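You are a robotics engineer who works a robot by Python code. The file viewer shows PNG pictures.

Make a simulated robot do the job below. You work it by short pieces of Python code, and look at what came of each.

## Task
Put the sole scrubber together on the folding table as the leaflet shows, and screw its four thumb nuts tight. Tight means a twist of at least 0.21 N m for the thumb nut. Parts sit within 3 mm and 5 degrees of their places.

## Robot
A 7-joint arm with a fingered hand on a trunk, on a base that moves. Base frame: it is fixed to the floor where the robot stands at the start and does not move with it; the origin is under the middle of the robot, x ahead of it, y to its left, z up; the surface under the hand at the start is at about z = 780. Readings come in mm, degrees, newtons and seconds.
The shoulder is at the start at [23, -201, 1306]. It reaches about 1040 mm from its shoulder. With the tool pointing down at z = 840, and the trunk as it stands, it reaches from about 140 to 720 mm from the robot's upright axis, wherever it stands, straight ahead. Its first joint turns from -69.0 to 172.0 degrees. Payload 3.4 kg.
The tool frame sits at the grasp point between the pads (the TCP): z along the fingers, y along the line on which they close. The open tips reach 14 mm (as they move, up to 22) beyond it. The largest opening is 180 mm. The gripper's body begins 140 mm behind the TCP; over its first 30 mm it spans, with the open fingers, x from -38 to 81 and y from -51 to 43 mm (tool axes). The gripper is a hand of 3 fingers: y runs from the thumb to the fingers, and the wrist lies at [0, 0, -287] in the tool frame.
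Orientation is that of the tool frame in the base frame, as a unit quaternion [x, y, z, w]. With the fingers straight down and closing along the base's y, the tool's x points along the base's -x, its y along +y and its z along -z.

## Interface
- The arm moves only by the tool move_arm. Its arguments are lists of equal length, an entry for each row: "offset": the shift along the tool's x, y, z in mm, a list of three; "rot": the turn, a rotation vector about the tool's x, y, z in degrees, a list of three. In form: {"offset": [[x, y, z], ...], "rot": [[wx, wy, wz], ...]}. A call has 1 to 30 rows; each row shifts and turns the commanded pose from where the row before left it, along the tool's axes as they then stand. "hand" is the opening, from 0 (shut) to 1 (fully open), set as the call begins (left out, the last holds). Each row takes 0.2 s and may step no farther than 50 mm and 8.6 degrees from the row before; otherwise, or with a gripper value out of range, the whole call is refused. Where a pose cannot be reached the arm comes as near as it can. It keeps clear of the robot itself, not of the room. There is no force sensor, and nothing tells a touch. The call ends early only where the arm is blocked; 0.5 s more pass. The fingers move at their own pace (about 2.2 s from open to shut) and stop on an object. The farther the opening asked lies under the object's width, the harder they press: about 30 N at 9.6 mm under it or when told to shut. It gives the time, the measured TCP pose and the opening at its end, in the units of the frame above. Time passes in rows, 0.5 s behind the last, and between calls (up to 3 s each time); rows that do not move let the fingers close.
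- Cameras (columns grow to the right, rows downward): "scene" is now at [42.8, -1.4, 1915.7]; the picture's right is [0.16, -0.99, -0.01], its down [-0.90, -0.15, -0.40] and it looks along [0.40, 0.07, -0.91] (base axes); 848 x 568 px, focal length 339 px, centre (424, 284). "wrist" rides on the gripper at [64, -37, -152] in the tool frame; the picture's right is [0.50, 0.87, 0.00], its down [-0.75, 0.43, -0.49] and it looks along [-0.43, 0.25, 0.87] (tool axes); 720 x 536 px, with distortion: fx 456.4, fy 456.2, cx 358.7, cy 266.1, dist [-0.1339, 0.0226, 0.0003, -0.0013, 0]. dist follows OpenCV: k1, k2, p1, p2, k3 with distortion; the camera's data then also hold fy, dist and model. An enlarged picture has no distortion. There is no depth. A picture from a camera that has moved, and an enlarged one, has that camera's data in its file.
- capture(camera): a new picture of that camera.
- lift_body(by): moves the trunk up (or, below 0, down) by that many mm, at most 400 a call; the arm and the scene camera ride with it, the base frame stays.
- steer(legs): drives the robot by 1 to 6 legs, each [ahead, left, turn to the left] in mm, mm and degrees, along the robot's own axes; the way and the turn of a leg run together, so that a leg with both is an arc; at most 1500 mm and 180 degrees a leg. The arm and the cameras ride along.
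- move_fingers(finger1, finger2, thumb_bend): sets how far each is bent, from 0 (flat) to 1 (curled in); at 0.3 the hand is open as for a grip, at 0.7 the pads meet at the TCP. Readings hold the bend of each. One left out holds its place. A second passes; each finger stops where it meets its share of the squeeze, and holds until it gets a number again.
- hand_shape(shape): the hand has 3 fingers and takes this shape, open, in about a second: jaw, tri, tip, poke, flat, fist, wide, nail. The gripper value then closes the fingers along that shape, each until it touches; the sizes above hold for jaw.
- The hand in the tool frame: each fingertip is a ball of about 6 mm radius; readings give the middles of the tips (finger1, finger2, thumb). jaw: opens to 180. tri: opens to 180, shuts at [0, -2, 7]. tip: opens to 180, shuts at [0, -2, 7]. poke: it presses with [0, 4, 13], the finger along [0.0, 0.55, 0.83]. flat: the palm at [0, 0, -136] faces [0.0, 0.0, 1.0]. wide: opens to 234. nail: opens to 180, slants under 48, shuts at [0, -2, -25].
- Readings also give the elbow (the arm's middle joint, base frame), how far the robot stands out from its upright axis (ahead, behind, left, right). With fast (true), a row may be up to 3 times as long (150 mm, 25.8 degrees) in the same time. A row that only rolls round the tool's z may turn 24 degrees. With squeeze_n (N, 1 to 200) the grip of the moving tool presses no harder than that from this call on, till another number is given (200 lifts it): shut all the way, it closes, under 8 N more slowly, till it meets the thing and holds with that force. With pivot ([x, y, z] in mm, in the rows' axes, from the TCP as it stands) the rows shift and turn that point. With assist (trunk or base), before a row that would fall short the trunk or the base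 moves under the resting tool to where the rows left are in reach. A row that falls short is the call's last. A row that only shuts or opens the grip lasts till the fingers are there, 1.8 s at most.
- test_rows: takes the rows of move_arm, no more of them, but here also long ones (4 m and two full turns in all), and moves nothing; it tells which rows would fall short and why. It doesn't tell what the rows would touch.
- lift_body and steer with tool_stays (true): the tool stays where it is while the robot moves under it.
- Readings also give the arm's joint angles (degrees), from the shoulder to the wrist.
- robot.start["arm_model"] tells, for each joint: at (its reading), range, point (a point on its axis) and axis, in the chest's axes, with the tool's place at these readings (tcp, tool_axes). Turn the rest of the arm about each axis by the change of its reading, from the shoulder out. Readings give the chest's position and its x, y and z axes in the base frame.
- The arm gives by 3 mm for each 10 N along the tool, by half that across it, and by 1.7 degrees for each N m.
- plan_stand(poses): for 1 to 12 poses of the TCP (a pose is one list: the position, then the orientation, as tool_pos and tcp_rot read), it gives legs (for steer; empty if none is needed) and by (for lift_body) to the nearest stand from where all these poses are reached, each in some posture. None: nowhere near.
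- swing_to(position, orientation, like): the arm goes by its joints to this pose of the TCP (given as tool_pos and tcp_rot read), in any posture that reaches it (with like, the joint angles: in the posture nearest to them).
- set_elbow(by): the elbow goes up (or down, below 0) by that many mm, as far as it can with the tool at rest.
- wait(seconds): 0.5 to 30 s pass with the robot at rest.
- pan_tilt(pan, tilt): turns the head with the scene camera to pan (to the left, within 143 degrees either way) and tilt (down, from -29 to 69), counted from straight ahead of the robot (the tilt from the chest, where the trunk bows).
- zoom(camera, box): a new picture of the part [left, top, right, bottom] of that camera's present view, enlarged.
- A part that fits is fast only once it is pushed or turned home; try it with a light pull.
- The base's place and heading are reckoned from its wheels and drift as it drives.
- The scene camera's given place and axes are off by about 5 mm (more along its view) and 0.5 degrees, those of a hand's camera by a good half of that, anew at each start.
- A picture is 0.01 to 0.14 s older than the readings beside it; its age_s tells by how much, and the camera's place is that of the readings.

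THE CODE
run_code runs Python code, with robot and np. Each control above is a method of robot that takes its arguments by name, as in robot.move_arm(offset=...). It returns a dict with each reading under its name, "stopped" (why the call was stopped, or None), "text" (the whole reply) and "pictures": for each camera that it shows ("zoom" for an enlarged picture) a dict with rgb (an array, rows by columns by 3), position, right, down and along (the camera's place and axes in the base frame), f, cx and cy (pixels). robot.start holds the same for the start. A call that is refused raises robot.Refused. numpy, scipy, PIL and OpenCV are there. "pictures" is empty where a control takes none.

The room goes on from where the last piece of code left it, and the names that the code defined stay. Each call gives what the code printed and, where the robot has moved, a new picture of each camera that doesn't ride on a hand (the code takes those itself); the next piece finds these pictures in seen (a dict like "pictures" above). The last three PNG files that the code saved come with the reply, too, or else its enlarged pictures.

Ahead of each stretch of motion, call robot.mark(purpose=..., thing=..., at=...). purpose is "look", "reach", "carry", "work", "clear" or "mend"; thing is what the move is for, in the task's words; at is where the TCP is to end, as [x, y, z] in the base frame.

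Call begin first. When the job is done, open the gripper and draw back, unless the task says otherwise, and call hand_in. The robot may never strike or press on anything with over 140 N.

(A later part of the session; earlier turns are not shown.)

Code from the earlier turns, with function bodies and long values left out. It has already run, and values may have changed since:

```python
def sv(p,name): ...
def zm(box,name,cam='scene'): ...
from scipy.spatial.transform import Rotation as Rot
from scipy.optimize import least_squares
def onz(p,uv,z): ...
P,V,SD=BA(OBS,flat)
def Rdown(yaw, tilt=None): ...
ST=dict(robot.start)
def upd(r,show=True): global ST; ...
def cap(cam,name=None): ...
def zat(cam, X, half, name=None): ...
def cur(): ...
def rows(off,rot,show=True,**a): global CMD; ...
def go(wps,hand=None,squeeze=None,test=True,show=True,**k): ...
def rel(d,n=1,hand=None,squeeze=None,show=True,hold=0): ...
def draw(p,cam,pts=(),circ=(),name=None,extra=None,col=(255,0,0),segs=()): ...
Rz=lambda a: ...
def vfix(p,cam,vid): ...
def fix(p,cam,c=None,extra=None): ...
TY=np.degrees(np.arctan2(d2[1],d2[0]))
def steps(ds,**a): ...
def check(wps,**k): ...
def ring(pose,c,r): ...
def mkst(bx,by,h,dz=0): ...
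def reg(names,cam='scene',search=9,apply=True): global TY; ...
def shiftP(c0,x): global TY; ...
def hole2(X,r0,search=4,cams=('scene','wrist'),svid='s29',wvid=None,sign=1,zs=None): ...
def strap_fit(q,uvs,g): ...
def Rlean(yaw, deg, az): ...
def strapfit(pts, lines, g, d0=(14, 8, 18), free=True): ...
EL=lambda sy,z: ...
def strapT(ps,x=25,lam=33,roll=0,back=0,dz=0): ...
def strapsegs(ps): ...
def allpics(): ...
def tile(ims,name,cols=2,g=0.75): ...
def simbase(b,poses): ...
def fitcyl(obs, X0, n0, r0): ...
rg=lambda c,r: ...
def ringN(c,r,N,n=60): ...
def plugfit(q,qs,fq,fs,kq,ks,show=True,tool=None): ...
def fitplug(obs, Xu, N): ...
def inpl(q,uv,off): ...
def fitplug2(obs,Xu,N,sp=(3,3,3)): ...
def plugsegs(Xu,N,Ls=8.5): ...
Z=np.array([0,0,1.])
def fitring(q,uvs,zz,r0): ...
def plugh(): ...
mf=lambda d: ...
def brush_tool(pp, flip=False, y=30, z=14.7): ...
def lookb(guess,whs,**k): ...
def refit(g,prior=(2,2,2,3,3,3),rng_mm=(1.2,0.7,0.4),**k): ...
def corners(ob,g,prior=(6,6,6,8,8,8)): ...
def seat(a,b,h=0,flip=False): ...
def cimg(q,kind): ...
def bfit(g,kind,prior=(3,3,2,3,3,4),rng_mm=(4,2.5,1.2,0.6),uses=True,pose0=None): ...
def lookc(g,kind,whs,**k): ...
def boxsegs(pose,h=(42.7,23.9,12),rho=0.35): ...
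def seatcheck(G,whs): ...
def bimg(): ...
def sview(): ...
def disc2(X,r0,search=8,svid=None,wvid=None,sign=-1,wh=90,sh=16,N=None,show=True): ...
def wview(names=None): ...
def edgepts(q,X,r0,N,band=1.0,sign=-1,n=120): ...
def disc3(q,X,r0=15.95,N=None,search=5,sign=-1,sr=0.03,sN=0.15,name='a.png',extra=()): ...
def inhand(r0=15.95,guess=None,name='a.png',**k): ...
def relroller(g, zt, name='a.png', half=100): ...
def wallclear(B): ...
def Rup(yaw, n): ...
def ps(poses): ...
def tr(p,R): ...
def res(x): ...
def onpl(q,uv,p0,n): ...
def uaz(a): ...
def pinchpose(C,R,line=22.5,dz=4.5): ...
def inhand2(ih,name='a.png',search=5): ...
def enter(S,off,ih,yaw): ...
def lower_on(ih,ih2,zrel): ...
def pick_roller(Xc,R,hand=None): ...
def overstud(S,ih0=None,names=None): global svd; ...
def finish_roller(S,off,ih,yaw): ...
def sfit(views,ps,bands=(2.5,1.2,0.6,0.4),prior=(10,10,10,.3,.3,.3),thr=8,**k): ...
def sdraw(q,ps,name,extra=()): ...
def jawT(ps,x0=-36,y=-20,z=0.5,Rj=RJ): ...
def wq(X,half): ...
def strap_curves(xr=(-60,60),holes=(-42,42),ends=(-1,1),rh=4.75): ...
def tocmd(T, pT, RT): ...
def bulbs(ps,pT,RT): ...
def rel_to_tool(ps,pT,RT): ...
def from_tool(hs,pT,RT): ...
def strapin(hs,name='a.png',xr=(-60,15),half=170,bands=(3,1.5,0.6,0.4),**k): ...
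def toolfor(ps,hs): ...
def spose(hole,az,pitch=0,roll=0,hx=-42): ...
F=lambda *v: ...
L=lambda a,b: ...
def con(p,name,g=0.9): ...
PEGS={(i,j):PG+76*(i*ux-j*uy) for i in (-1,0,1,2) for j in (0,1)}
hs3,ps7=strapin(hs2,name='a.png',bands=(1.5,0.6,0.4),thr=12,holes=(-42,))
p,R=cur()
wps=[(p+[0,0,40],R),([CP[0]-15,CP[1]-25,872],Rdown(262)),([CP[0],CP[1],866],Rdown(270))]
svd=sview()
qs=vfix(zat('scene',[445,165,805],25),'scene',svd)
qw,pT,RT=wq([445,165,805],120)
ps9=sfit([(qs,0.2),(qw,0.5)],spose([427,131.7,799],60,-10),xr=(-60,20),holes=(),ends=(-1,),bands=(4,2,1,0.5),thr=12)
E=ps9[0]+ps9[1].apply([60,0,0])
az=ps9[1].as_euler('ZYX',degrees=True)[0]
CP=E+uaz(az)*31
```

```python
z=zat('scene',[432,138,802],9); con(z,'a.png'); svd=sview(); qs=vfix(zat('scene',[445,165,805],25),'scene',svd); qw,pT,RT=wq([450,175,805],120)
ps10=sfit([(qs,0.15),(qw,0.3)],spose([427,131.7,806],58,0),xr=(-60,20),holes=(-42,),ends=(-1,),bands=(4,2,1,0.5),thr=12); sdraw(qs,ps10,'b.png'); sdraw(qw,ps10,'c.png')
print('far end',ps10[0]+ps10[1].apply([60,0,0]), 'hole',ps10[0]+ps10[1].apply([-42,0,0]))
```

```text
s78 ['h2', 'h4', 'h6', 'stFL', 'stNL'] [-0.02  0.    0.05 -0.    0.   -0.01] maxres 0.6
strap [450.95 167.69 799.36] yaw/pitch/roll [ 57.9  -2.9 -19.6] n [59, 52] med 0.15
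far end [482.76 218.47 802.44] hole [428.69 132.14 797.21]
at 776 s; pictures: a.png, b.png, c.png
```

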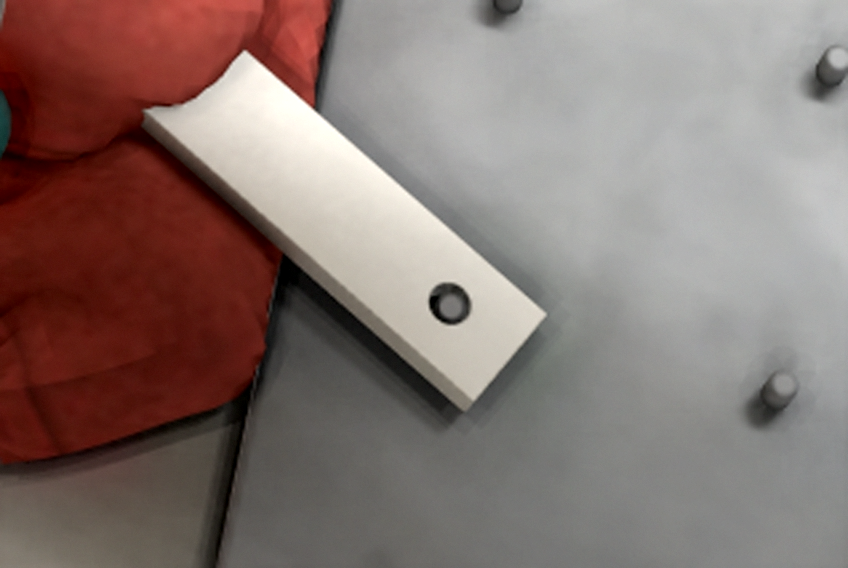

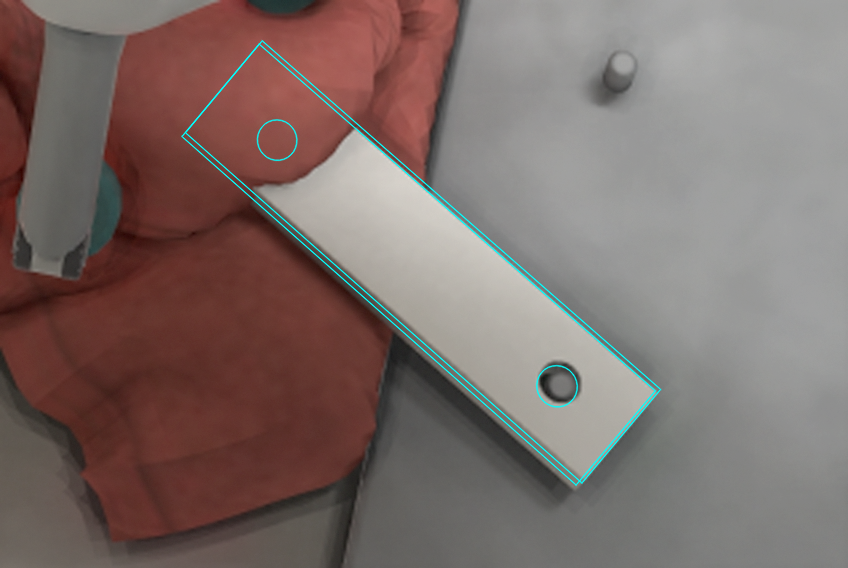

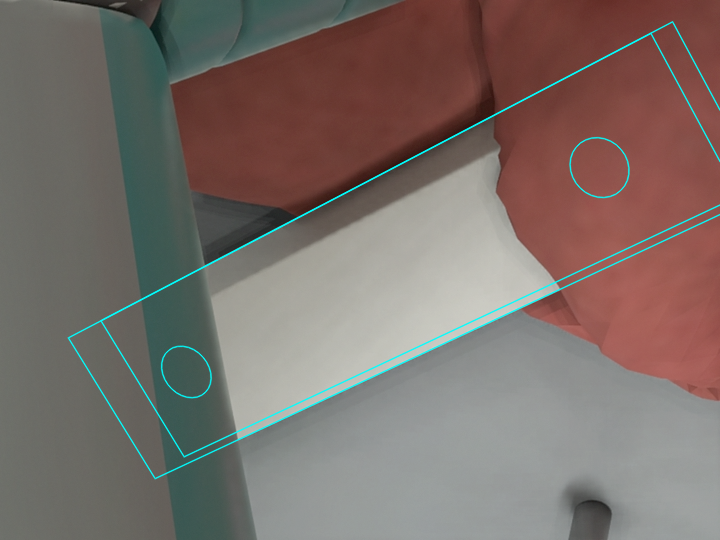

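```python
pts=[(qs,F(-60,-14,0),(658,390),1),(qs,F(-60,14,0),(581,481),1),(qs,F(-42,0,0),(560,382),1)]
lines=[(qs,L((-60,14,0),(0,14,0)),(254,188),1),(qs,L((-60,-14,0),(0,-14,0)),(356,128),1)]+[(qw,L((-60,14,0),(0,14,0)),u,3) for u in [(213,297),(497,143)]]+[(qw,L((-60,14,-8),(0,14,-8)),u,3) for u in [(205,266),(490,118)]]+[(qw,L((-60,-14,0),(0,-14,0)),u,3) for u in [(238,439),(560,288)]]
ps10=strapfit(pts,lines,spose([427,131.7,806],58,0,8),free=False); print(ps10[1].as_euler('ZYX',degrees=True),'far end',ps10[0]+ps10[1].apply([60,0,0]), 'hole',ps10[0]+ps10[1].apply([-42,0,0])); sdraw(qs,ps10,'b.png'); sdraw(qw,ps10,'c.png')
```

```text
res [-0.1  1.9  1.5 -0.9 -0.9 -0.3  0.6 -0.9  1.7 -0.6  0.2  0.6 -0.4 -0.1  0.   0.   0. ] d [14.  8. 18.]
[57.65 -2.06 10.21] far end [482.78 218.18 807.97] hole [428.23 132.07 804.3 ]
at 776 s; pictures: b.png, c.png
```

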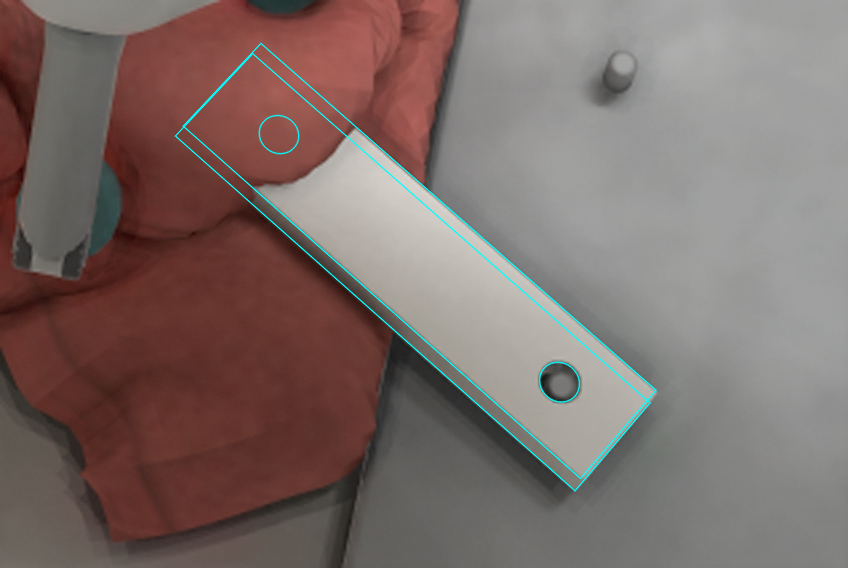

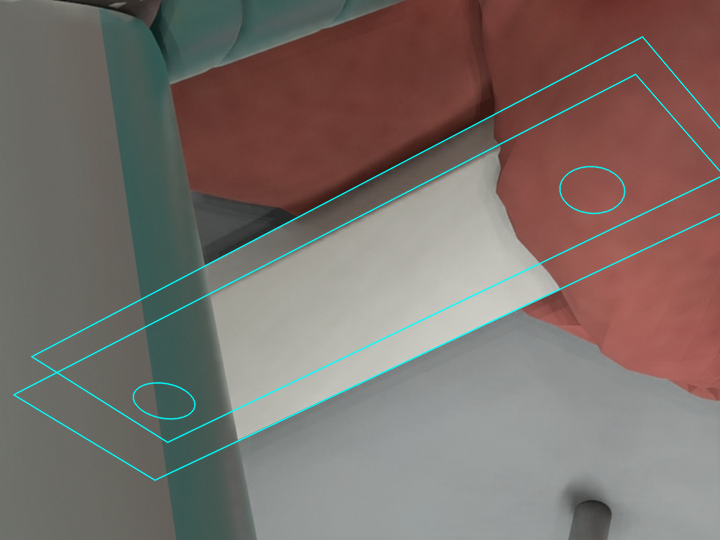

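```python
rel([0,0,4.5],1,hand=0.0,squeeze=30,hold=3)
w=cap('wrist','c.png')
p,R=cur(); robot.mark(purpose='mend',thing='red shirt',at=(p+uaz(58)*60+[0,0,14]).round(1).tolist())
go([(p+[0,0,7]+uaz(58)*4,R),(p+uaz(58)*55+[0,0,14],R)],v=10,blend=5)
w=cap('wrist','a.png'); z=zat('scene',[480,240,810],55,'b.png')
```

```text
t 777.9 stop None pos [494.6, 246.1, 805.8] yaw/tilt (-91.94, [0.57, 0.07, 0.0]) gap 38.4 bend [0.58, 0.62, 0.63] 
  tips [[29.6, 15.5, 7.6], [-22.5, 13.2, 7.5], [-0.5, -24.8, 8.3]] 
  q [68.9, 13.1, -114.8, 90.3, -113.5, 61.9, -90.2] elb [519.7, -64.7, 1272.3] base [148.8, 194.5, -0.1] chest [149.3, 189.3, 1420.3]
  cmd [495.21 243.96 802.  ] (-91.92, [0.0, 0.0, 0.0]) meas-cmd [-0.61  2.14  3.8 ] [ 0.57  0.07 -0.02]
t 780.5 stop None pos [521.9, 285.4, 814.3] yaw/tilt (-91.78, [-0.48, 0.49, 0.0]) gap 23.3 bend [0.69, 0.72, 0.63] 
  tips [[10.6, 3.0, 2.1], [-1.6, -2.2, 5.0], [0.8, -17.2, 3.2]] 
  q [68.9, 7.3, -112.5, 82.0, -109.2, 64.3, -94.4] elb [523.7, -24.5, 1272.3] base [148.8, 194.4, -0.1] chest [150.4, 188.5, 1418.3]
  cmd [524.36 290.6  816.  ] (-91.92, [0.0, 0.0, 0.0]) meas-cmd [-2.46 -5.2  -1.7 ] [-0.48  0.49  0.14]
at 782 s; pictures: scene, c.png, a.png, b.png
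```

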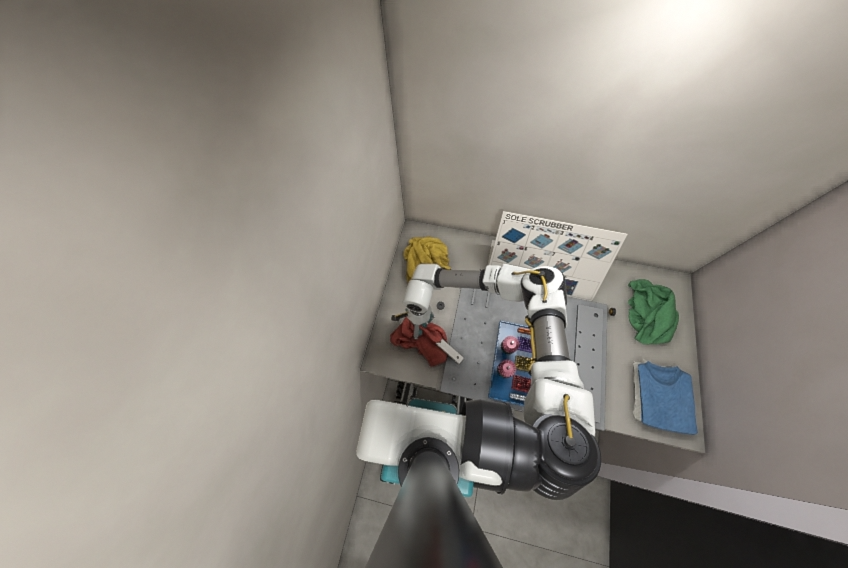

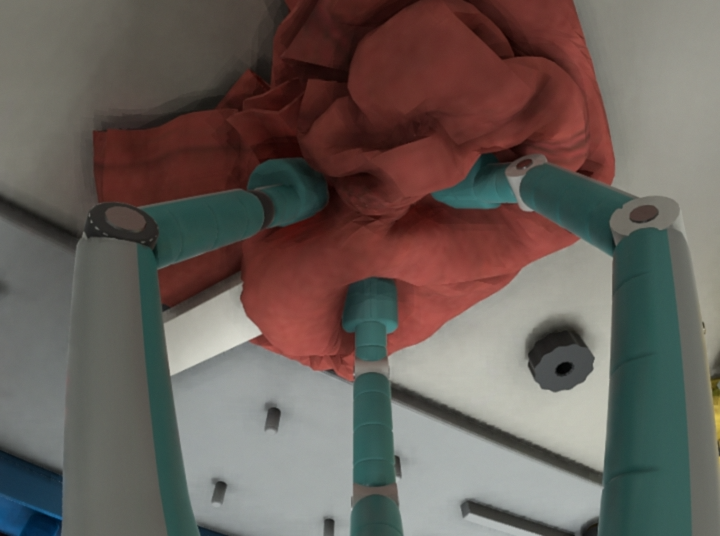

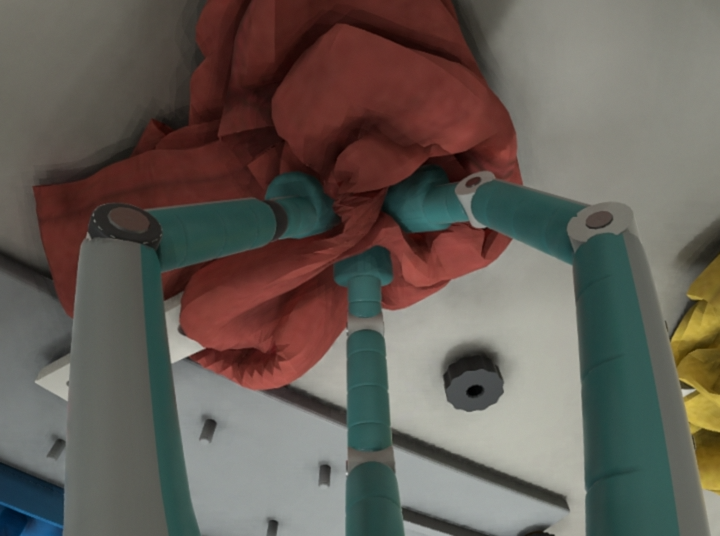

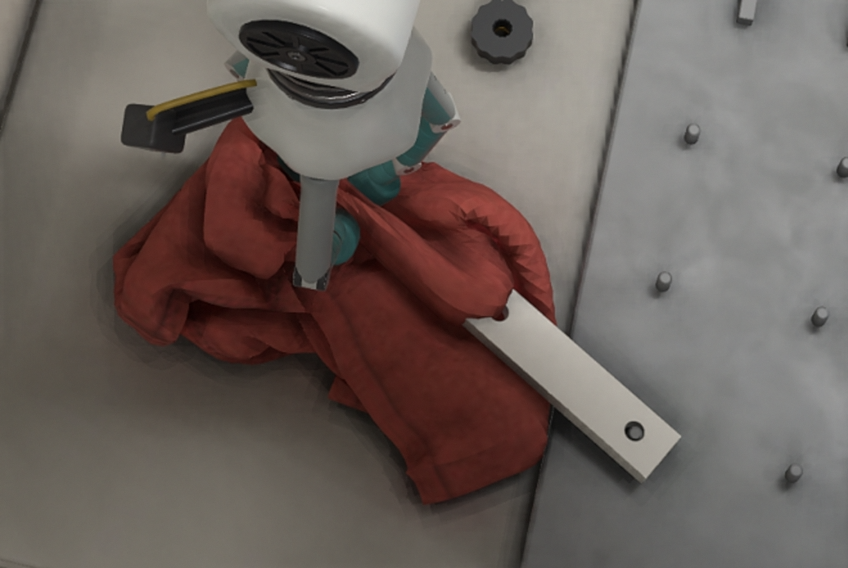

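```python
z=zat('scene',[474,205,808],9); con(z,'a.png',0.7); z=zat('wrist',[474,205,808],55); con(z,'b.png',0.7); z=zat('scene',[432,138,802],9); con(z,'c.png')
```

```text
at 783 s; pictures: a.png, b.png, c.png
```

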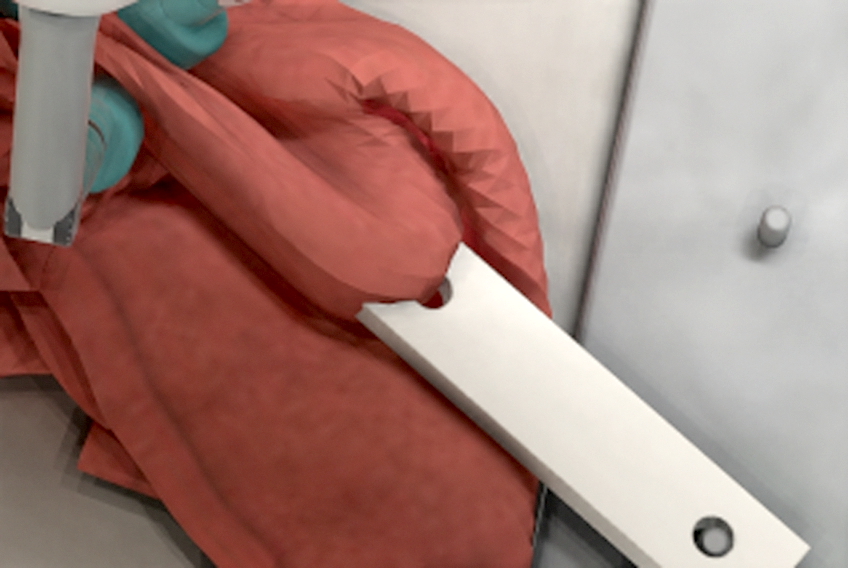

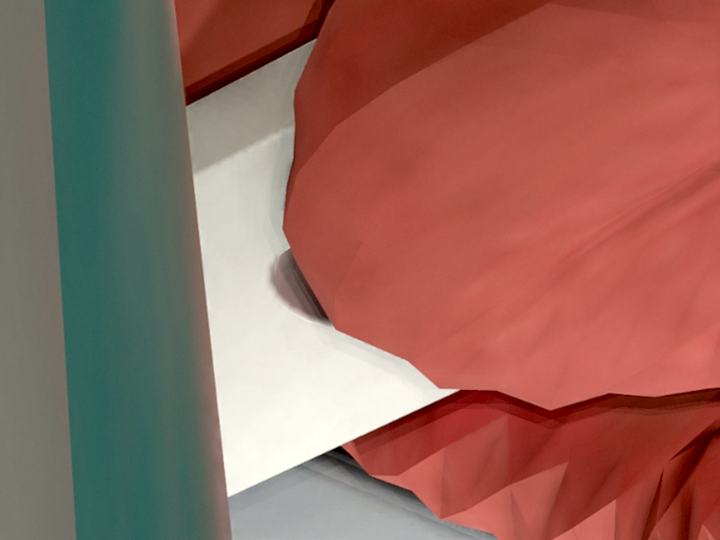

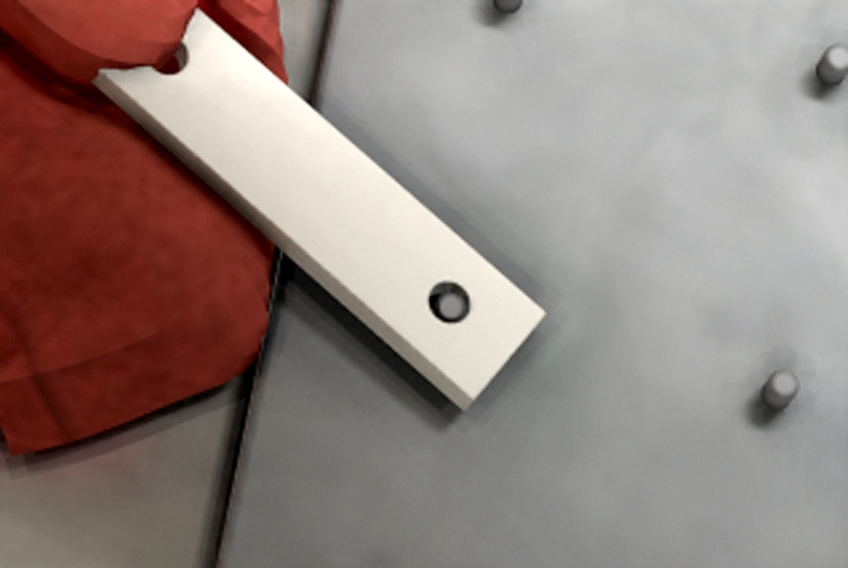

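```python
r=robot.wait(seconds=2); upd(r); print(np.array(r['tool_pos'])-CMD[0], np.degrees((Rot.from_quat(r['tcp_rot'])*CMD[1].inv()).as_rotvec()))
z=zat('scene',[474,205,808],9); con(z,'a.png',0.7); z=zat('wrist',[474,205,808],55); con(z,'b.png',0.7); w=cap('wrist','c.png')
```

```text
t 785.0 stop None pos [522.0, 285.8, 814.2] yaw/tilt (-91.78, [-0.4, 0.41, 0.0]) gap 23.3 bend [0.69, 0.72, 0.63] 
  tips [[10.6, 3.0, 2.1], [-1.6, -2.2, 5.0], [0.8, -17.2, 3.2]] 
  q [68.8, 7.2, -112.4, 81.9, -109.2, 64.3, -94.4] elb [522.3, -23.6, 1272.9] base [148.8, 194.5, -0.1] chest [150.6, 187.8, 1419.2]
[-2.36 -4.8  -1.8 ] [-0.4   0.41  0.14]
at 785 s; pictures: scene, a.png, b.png, c.png
```

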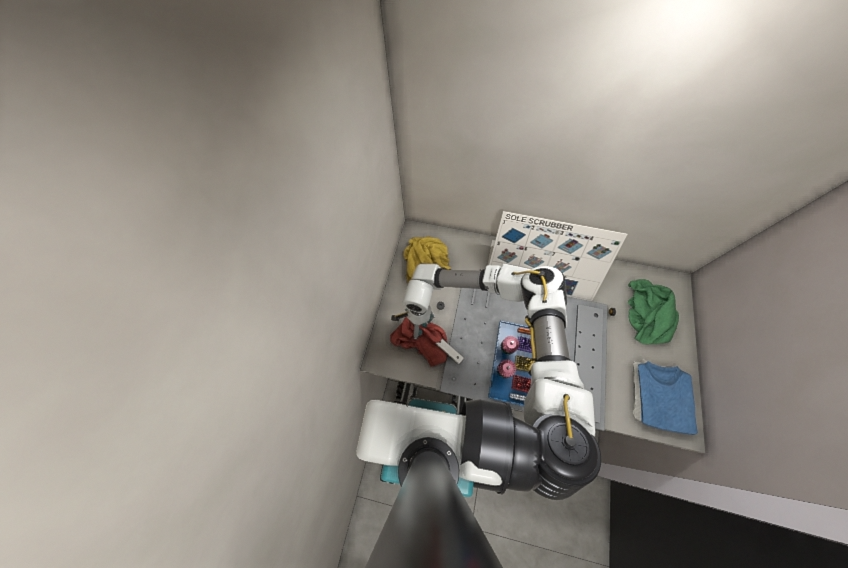

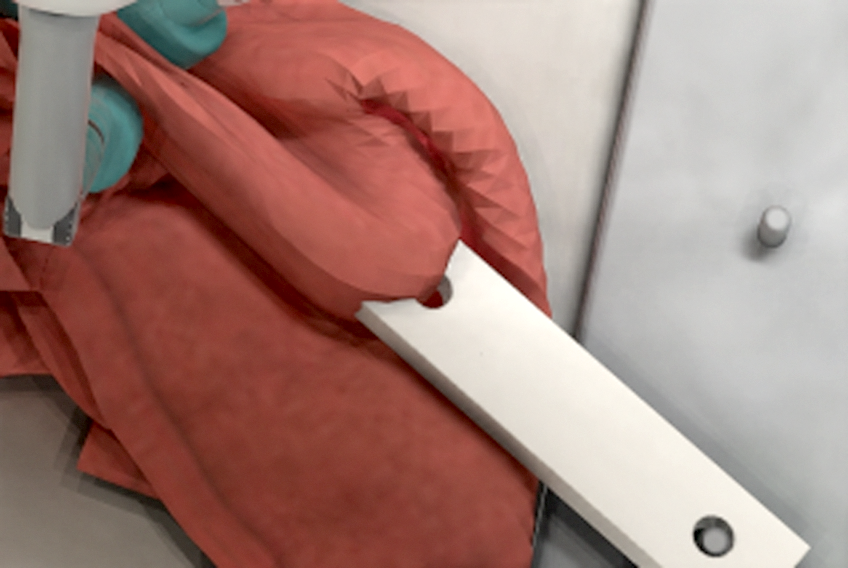

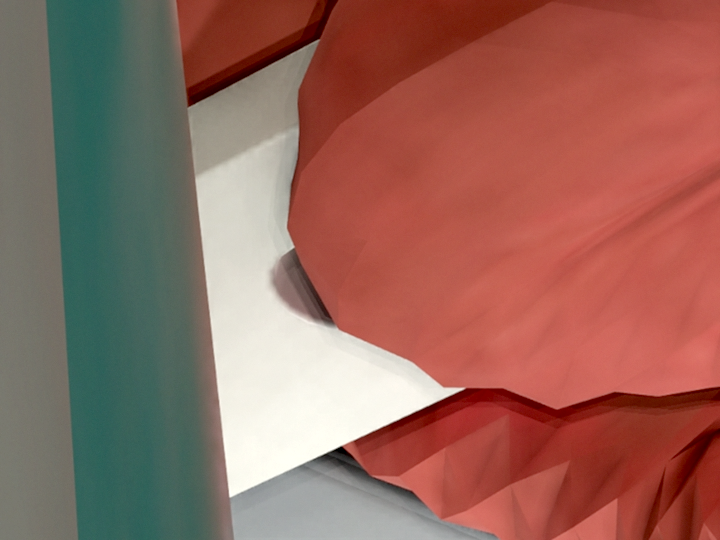

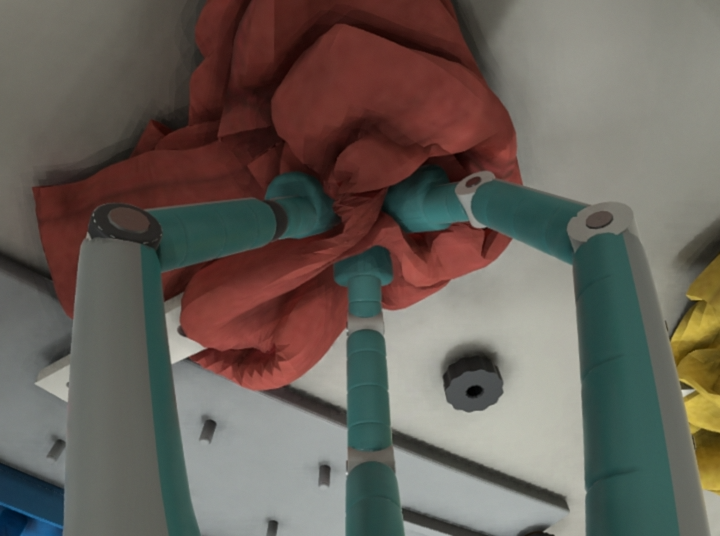

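```python
def give(): return (np.array(ST['tool_pos'])-CMD[0])
p,R=cur(); robot.mark(purpose='mend',thing='red shirt',at=(p+uaz(58)*25).round(1).tolist())
for i in range(4):
    rel(uaz(58)*5,2,show=False); g=give(); print(i,ST['time'],g.round(1),round(g@uaz(58),1),ST['bend'],ST['chest position'])
    if g@uaz(58)<-8.5 or g@uaz(58)>-2: break
z=zat('scene',[474,205,808],14); con(z,'a.png',0.7); z=zat('wrist',[474,205,808],70); con(z,'b.png',0.7); w=cap('wrist','c.png')
```

```text
0 786.2 [-3.7 -6.8 -2.8] -7.8 [0.69, 0.72, 0.63] [149.9, 187.5, 1419.2]
1 787.3 [-2.5 -2.5 -2. ] -3.4 [0.69, 0.72, 0.63] [151.5, 188.1, 1418.9]
2 788.0 [-2.9 -5.5 -2.2] -6.2 [0.69, 0.72, 0.63] [151.2, 187.8, 1418.9]
3 788.9 [-4.1 -7.2 -1.3] -8.2 [0.69, 0.72, 0.63] [149.6, 186.5, 1420.0]
at 790 s; pictures: scene, a.png, b.png, c.png
```

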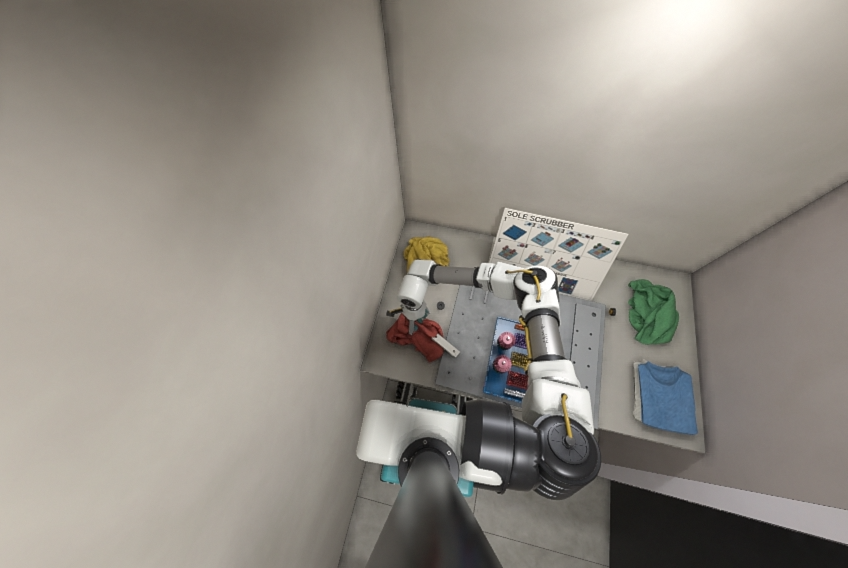

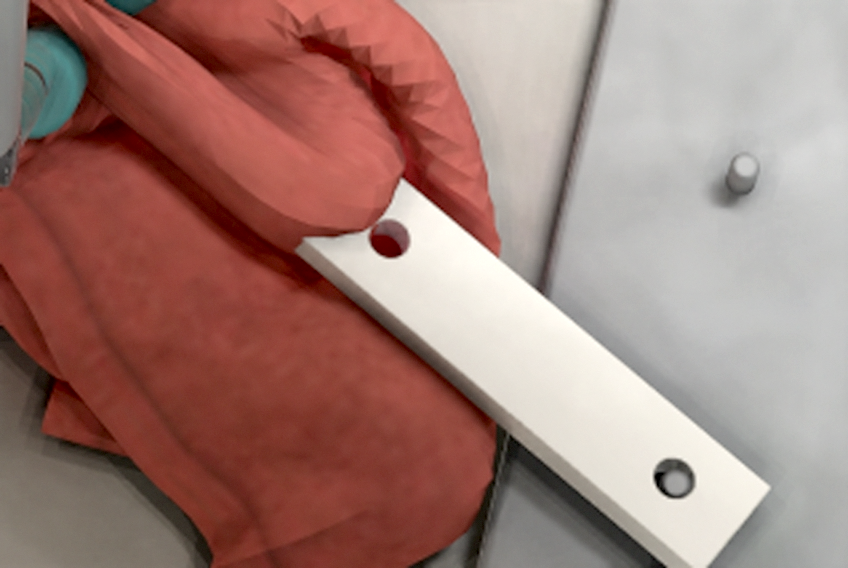

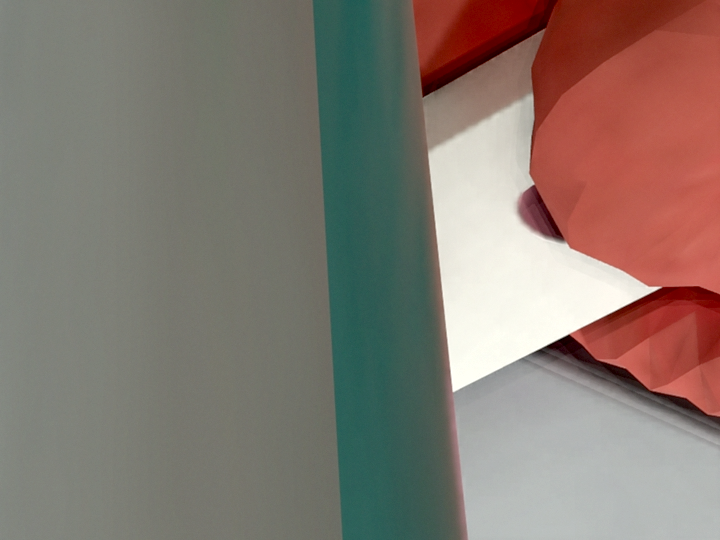

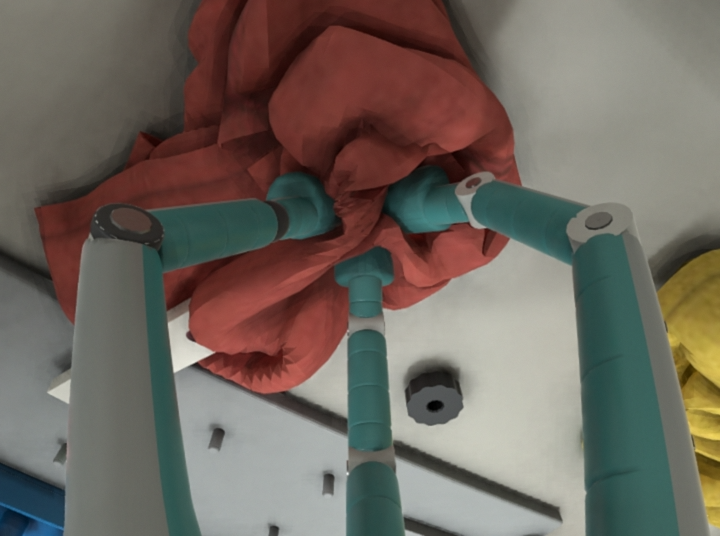

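```python
z=zat('scene',[560,-130,800],125,'a.png'); q=fix(z,'scene'); draw(q,None,pts=[P[k] for k in P if k[0]=='h' or k.startswith('st')]+list(PEGS.values()),name='a.png')
z=zat('scene',[850,-150,900],100,'b.png'); z=zat('scene',[692,-417,795],25,'c.png')
```

```text
at 790 s; pictures: a.png, b.png, c.png
```

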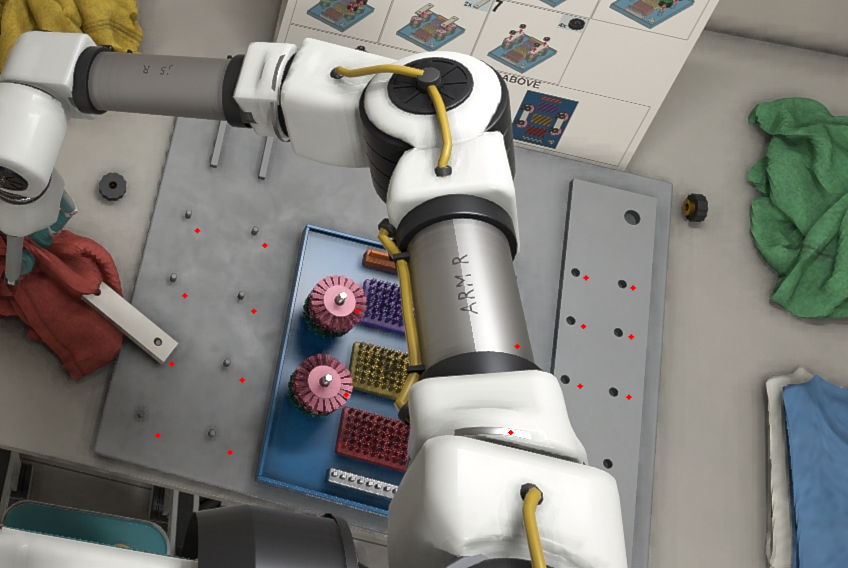

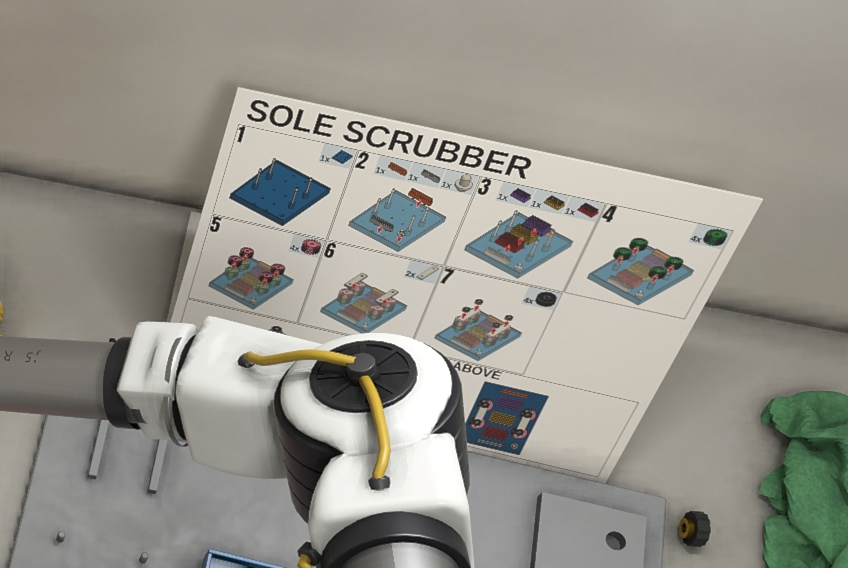

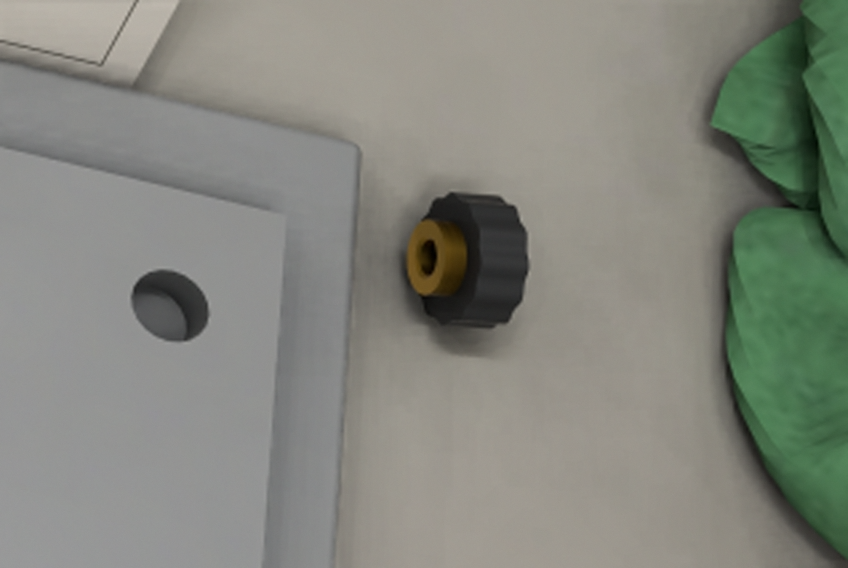

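```python
def nose(name=None,c=(486,214,808)):
    z=zat('scene',list(c),12); q=fix(z,'scene'); f=z['rgb'].astype(float); m=(f[...,2]>0.8*f[...,0])&(f.sum(-1)>np.percentile(f.sum(-1),80))
    if name: con(z,name,0.8)
    return z
z0=nose('a.png')
r=robot.wait(seconds=5); upd(r,False); print(give().round(1),round(give()@uaz(58),1),ST['chest position'])
z1=nose('b.png')
```

```text
[-1.1 -3.3 -1.2] -3.3 [151.4, 189.7, 1420.0]
at 795 s; pictures: scene, a.png, b.png
```

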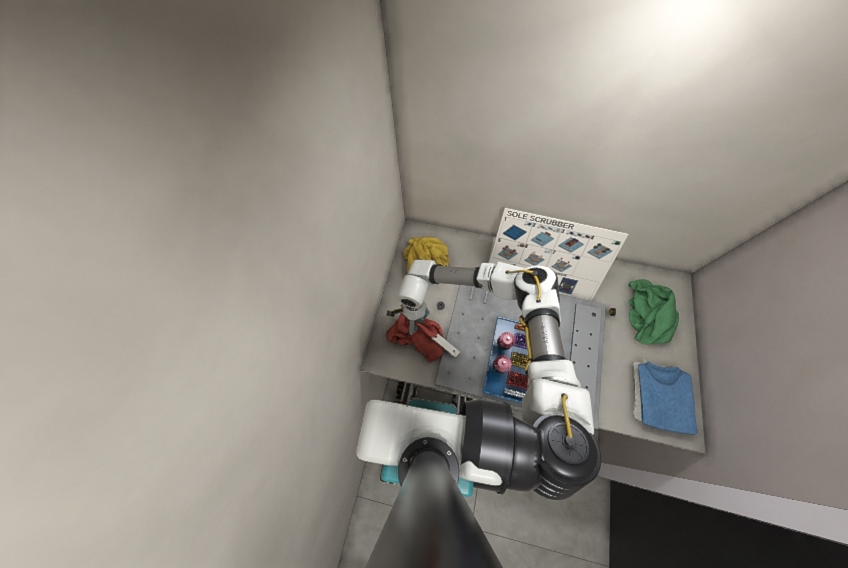

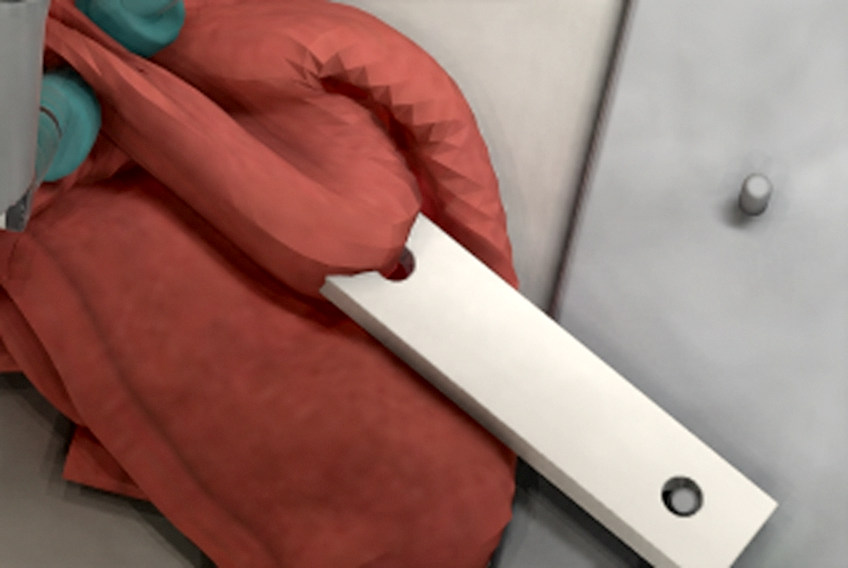

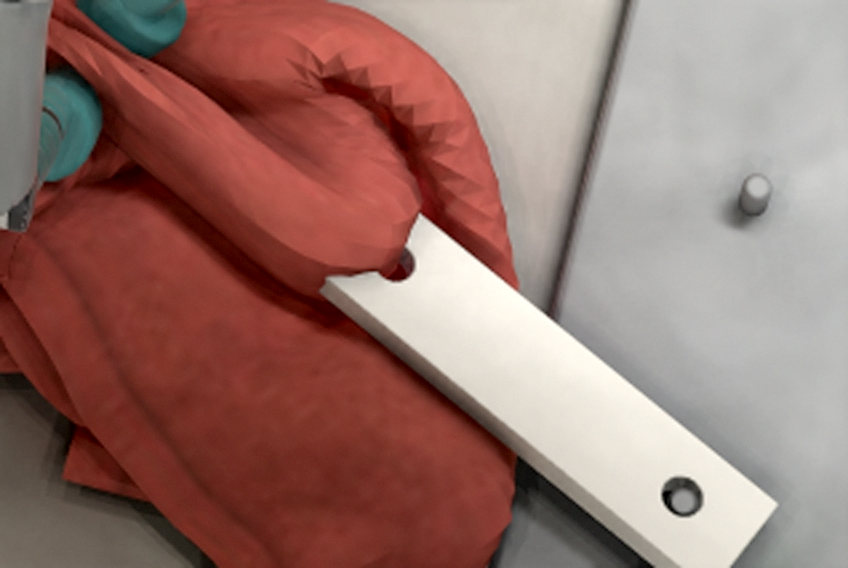

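```python
z=zat('scene',[560,-130,800],125); q=fix(z,'scene'); sv(z,'a.png')
g={'stFL':(341,297),'stNL':(328,379),'h5':(575,272),'h6':(622,284),'h3':(571,320),'h4':(618,332),'h1':(565,379),'h2':(613,391)}
A=np.array([P[k] for k in g]); B=np.array([onz(q,g[k],P[k][2]) for k in g]); c0=A.mean(0)
so=least_squares(lambda x:(Rz(x[2]).apply(A-c0)+c0+[x[0],x[1],0]-B)[:,:2].ravel(),[0,0,0]); print(so.x,so.fun.round(1))
POLD={k:v.copy() for k,v in P.items()}; PEGOLD={k:v.copy() for k,v in PEGS.items()}; TYOLD=TY
def shiftall(c0,x):
    shiftP(c0,x)
    for k in PEGS: PEGS[k]=Rz(x[2]).apply(PEGS[k]-c0)+c0+[x[0],x[1],0]
shiftall(c0,so.x); c0,x=reg(list(g),search=6); shiftall(c0,x)
print(TY,{k:(P[k]-POLD[k]).round(1)[:2] for k in g},PEGS[(0,0)])
cm=np.array([535,-110,790.]); print('mat centre shift',Rz(TY-TYOLD).apply(cm-POLD['h1'])+P['h1']-cm)
draw(q,None,pts=[P[k] for k in P if k[0]=='h' or k.startswith('st')]+list(PEGS.values()),name='a.png'); z=zat('scene',[850,-150,900],100,'b.png')
```

```text
[ 5.62 14.24 -1.67] [ 0.8 -1.6  0.1 -0.7 -0.2  0.5  0.5  0.8 -0.4  0.8  0.   0.3 -0.3  0.2 -0.5 -0.3]
stFL [ 1.24 -0.53] 2.99 1.0
stNL [ 1.32 -0.  ] 2.98 1.0
h5 [-0.28 -1.02] 4.9 1.0
h6 [-0.62 -0.96] 4.92 1.0
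h3 [-0.27 -0.64] 4.91 1.0
h4 [-0.63 -0.55] 4.91 1.0
h1 [-0.28 -0.3 ] 4.9 1.0
h2 [-0.59 -0.22] 4.92 1.0
[-0.01 -0.53 -0.34] [ 0.   0.1 -0.   0.1 -0.   0.   0.  -0.  -0.  -0.   0.  -0.1  0.  -0.   0.  -0. ]
-5.4685492126556365 {'stFL': array([13.1, 14.5]), 'stNL': array([13.4, 17.4]), 'h5': array([ 3.8, 10.9]), 'h6': array([ 2., 11.]), 'h3': array([ 3.9, 12.8]), 'h4': array([ 2.2, 12.9]), 'h1': array([ 4.1, 15.1]), 'h2': array([ 2.3, 15.2])} [446.93 147.97 802.  ]
mat centre shift [10.56 12.87  0.  ]
at 795 s; pictures: a.png, b.png
```

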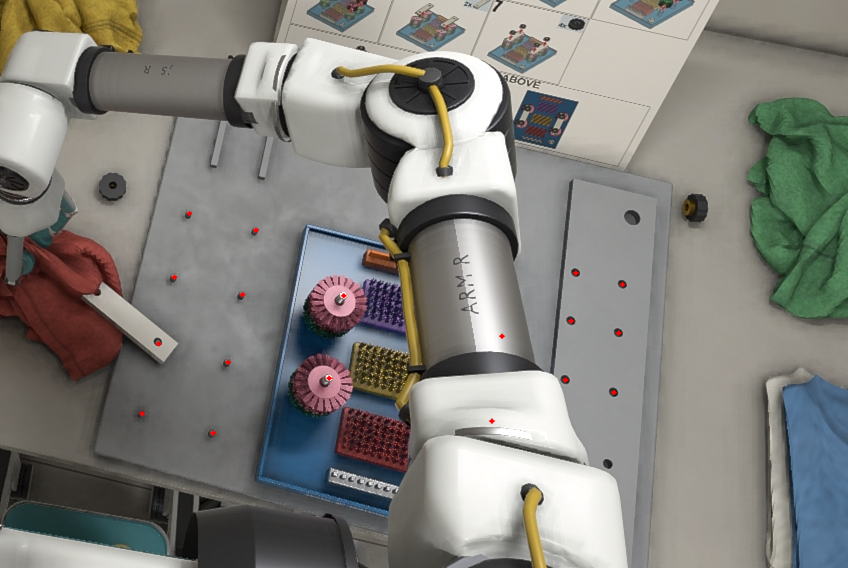

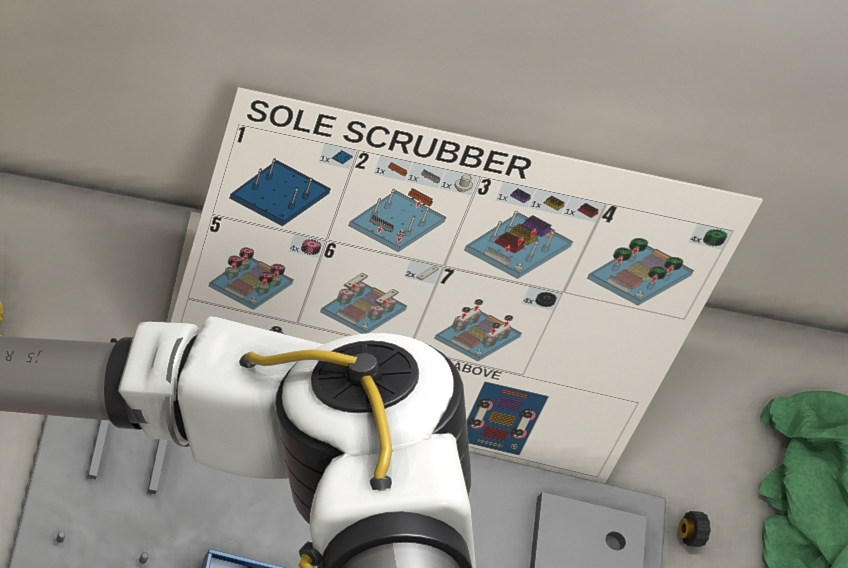

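```python
p,R=cur(); u=uaz(59); H2=np.r_[PEGS[(0,0)][:2],812]+84*u; print(p,H2,np.linalg.norm(p-H2))
def arc(el,r): return H2+r*(np.cos(np.radians(el))*u+np.sin(np.radians(el))*Z)
wps=[(arc(8,84),R),(arc(35,80),R),(arc(58,84),R),(arc(75,92),R)]
robot.mark(purpose='mend',thing='red shirt',at=wps[-1][0].round(1).tolist())
go(wps,v=18,blend=12); print(give())
w=cap('wrist','a.png'); z=zat('scene',[485,215,830],35); con(z,'b.png',0.8); z=zat('wrist',H2,120); con(z,'c.png',0.7)
```

```text
[534.96 307.56 816.  ] [490.19 219.97 812.  ] 98.44779298628767
t 797.0 stop None pos [502.1, 240.1, 899.6] yaw/tilt (-91.94, [0.25, 0.24, 0.0]) gap 21.0 bend [0.69, 0.72, 0.63] 
  tips [[10.4, 3.1, 3.2], [-1.0, 0.0, 5.3], [0.0, -14.3, 4.2]] 
  q [77.8, 16.2, -111.6, 100.3, -107.1, 68.2, -88.0] elb [533.6, -84.1, 1330.2] base [148.8, 194.4, -0.1] chest [150.9, 191.2, 1420.1]
  cmd [502.46 240.38 900.87] (-91.92, [0.0, 0.0, 0.0]) meas-cmd [-0.36 -0.28 -1.27] [ 0.25  0.24 -0.02]
[-0.36 -0.28 -1.27]
at 797 s; pictures: scene, a.png, b.png, c.png
```

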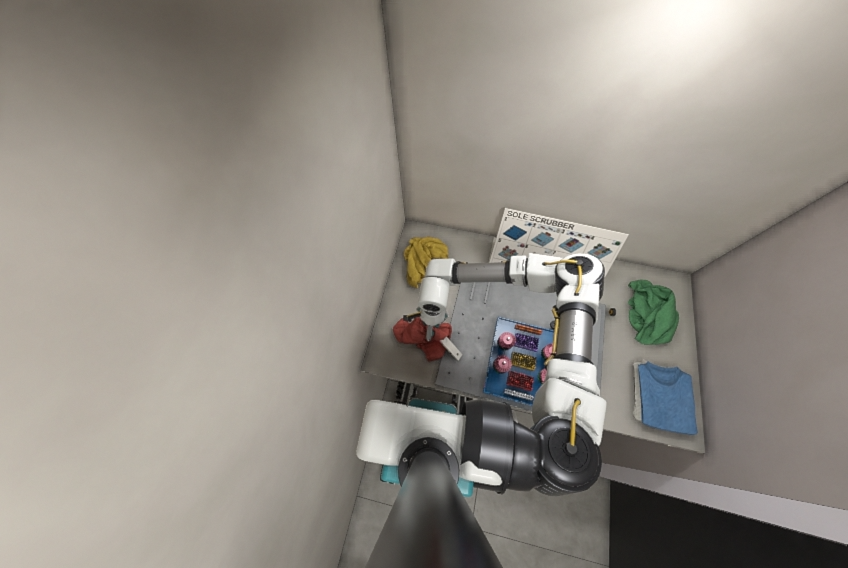

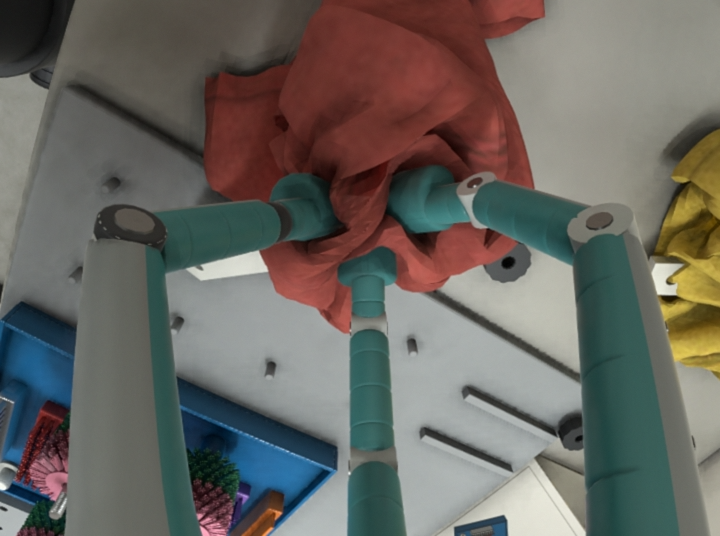

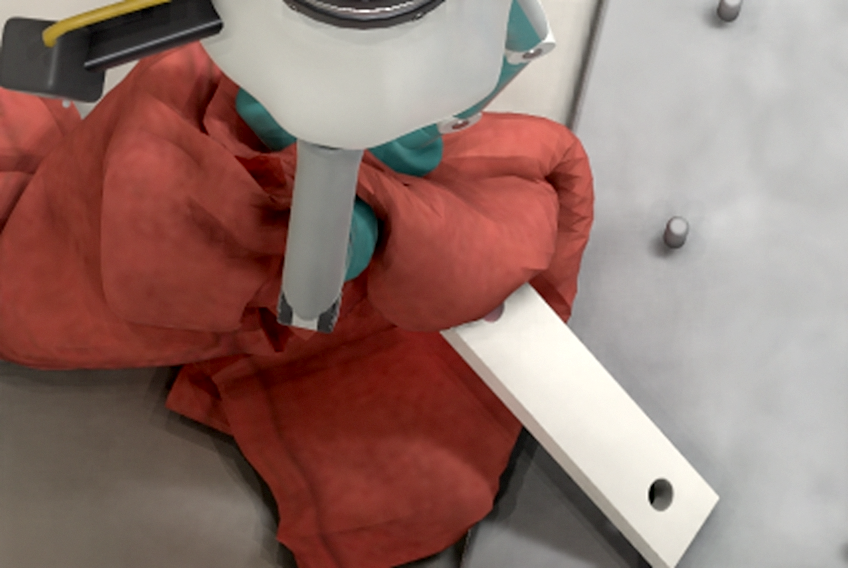

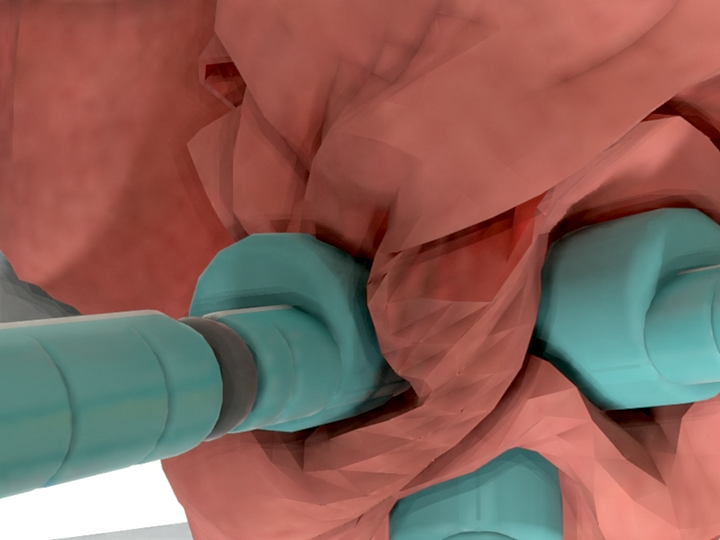

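```python
svd=sview(); z=zat('scene',[465,180,825],18); con(z,'a.png',0.7); qs=vfix(z,'scene',svd); draw(qs,None,pts=[PEGS[(0,0)]],name='b.png'); z=zm([150,200,330,320],'c.png','wrist'); qw=fix(z,'wrist')
```

```text
s79 ['stFL', 'stNL'] [ 0.05  0.01  0.04  0.   -0.    0.  ] maxres 0.3
at 797 s; pictures: a.png, b.png, c.png
```

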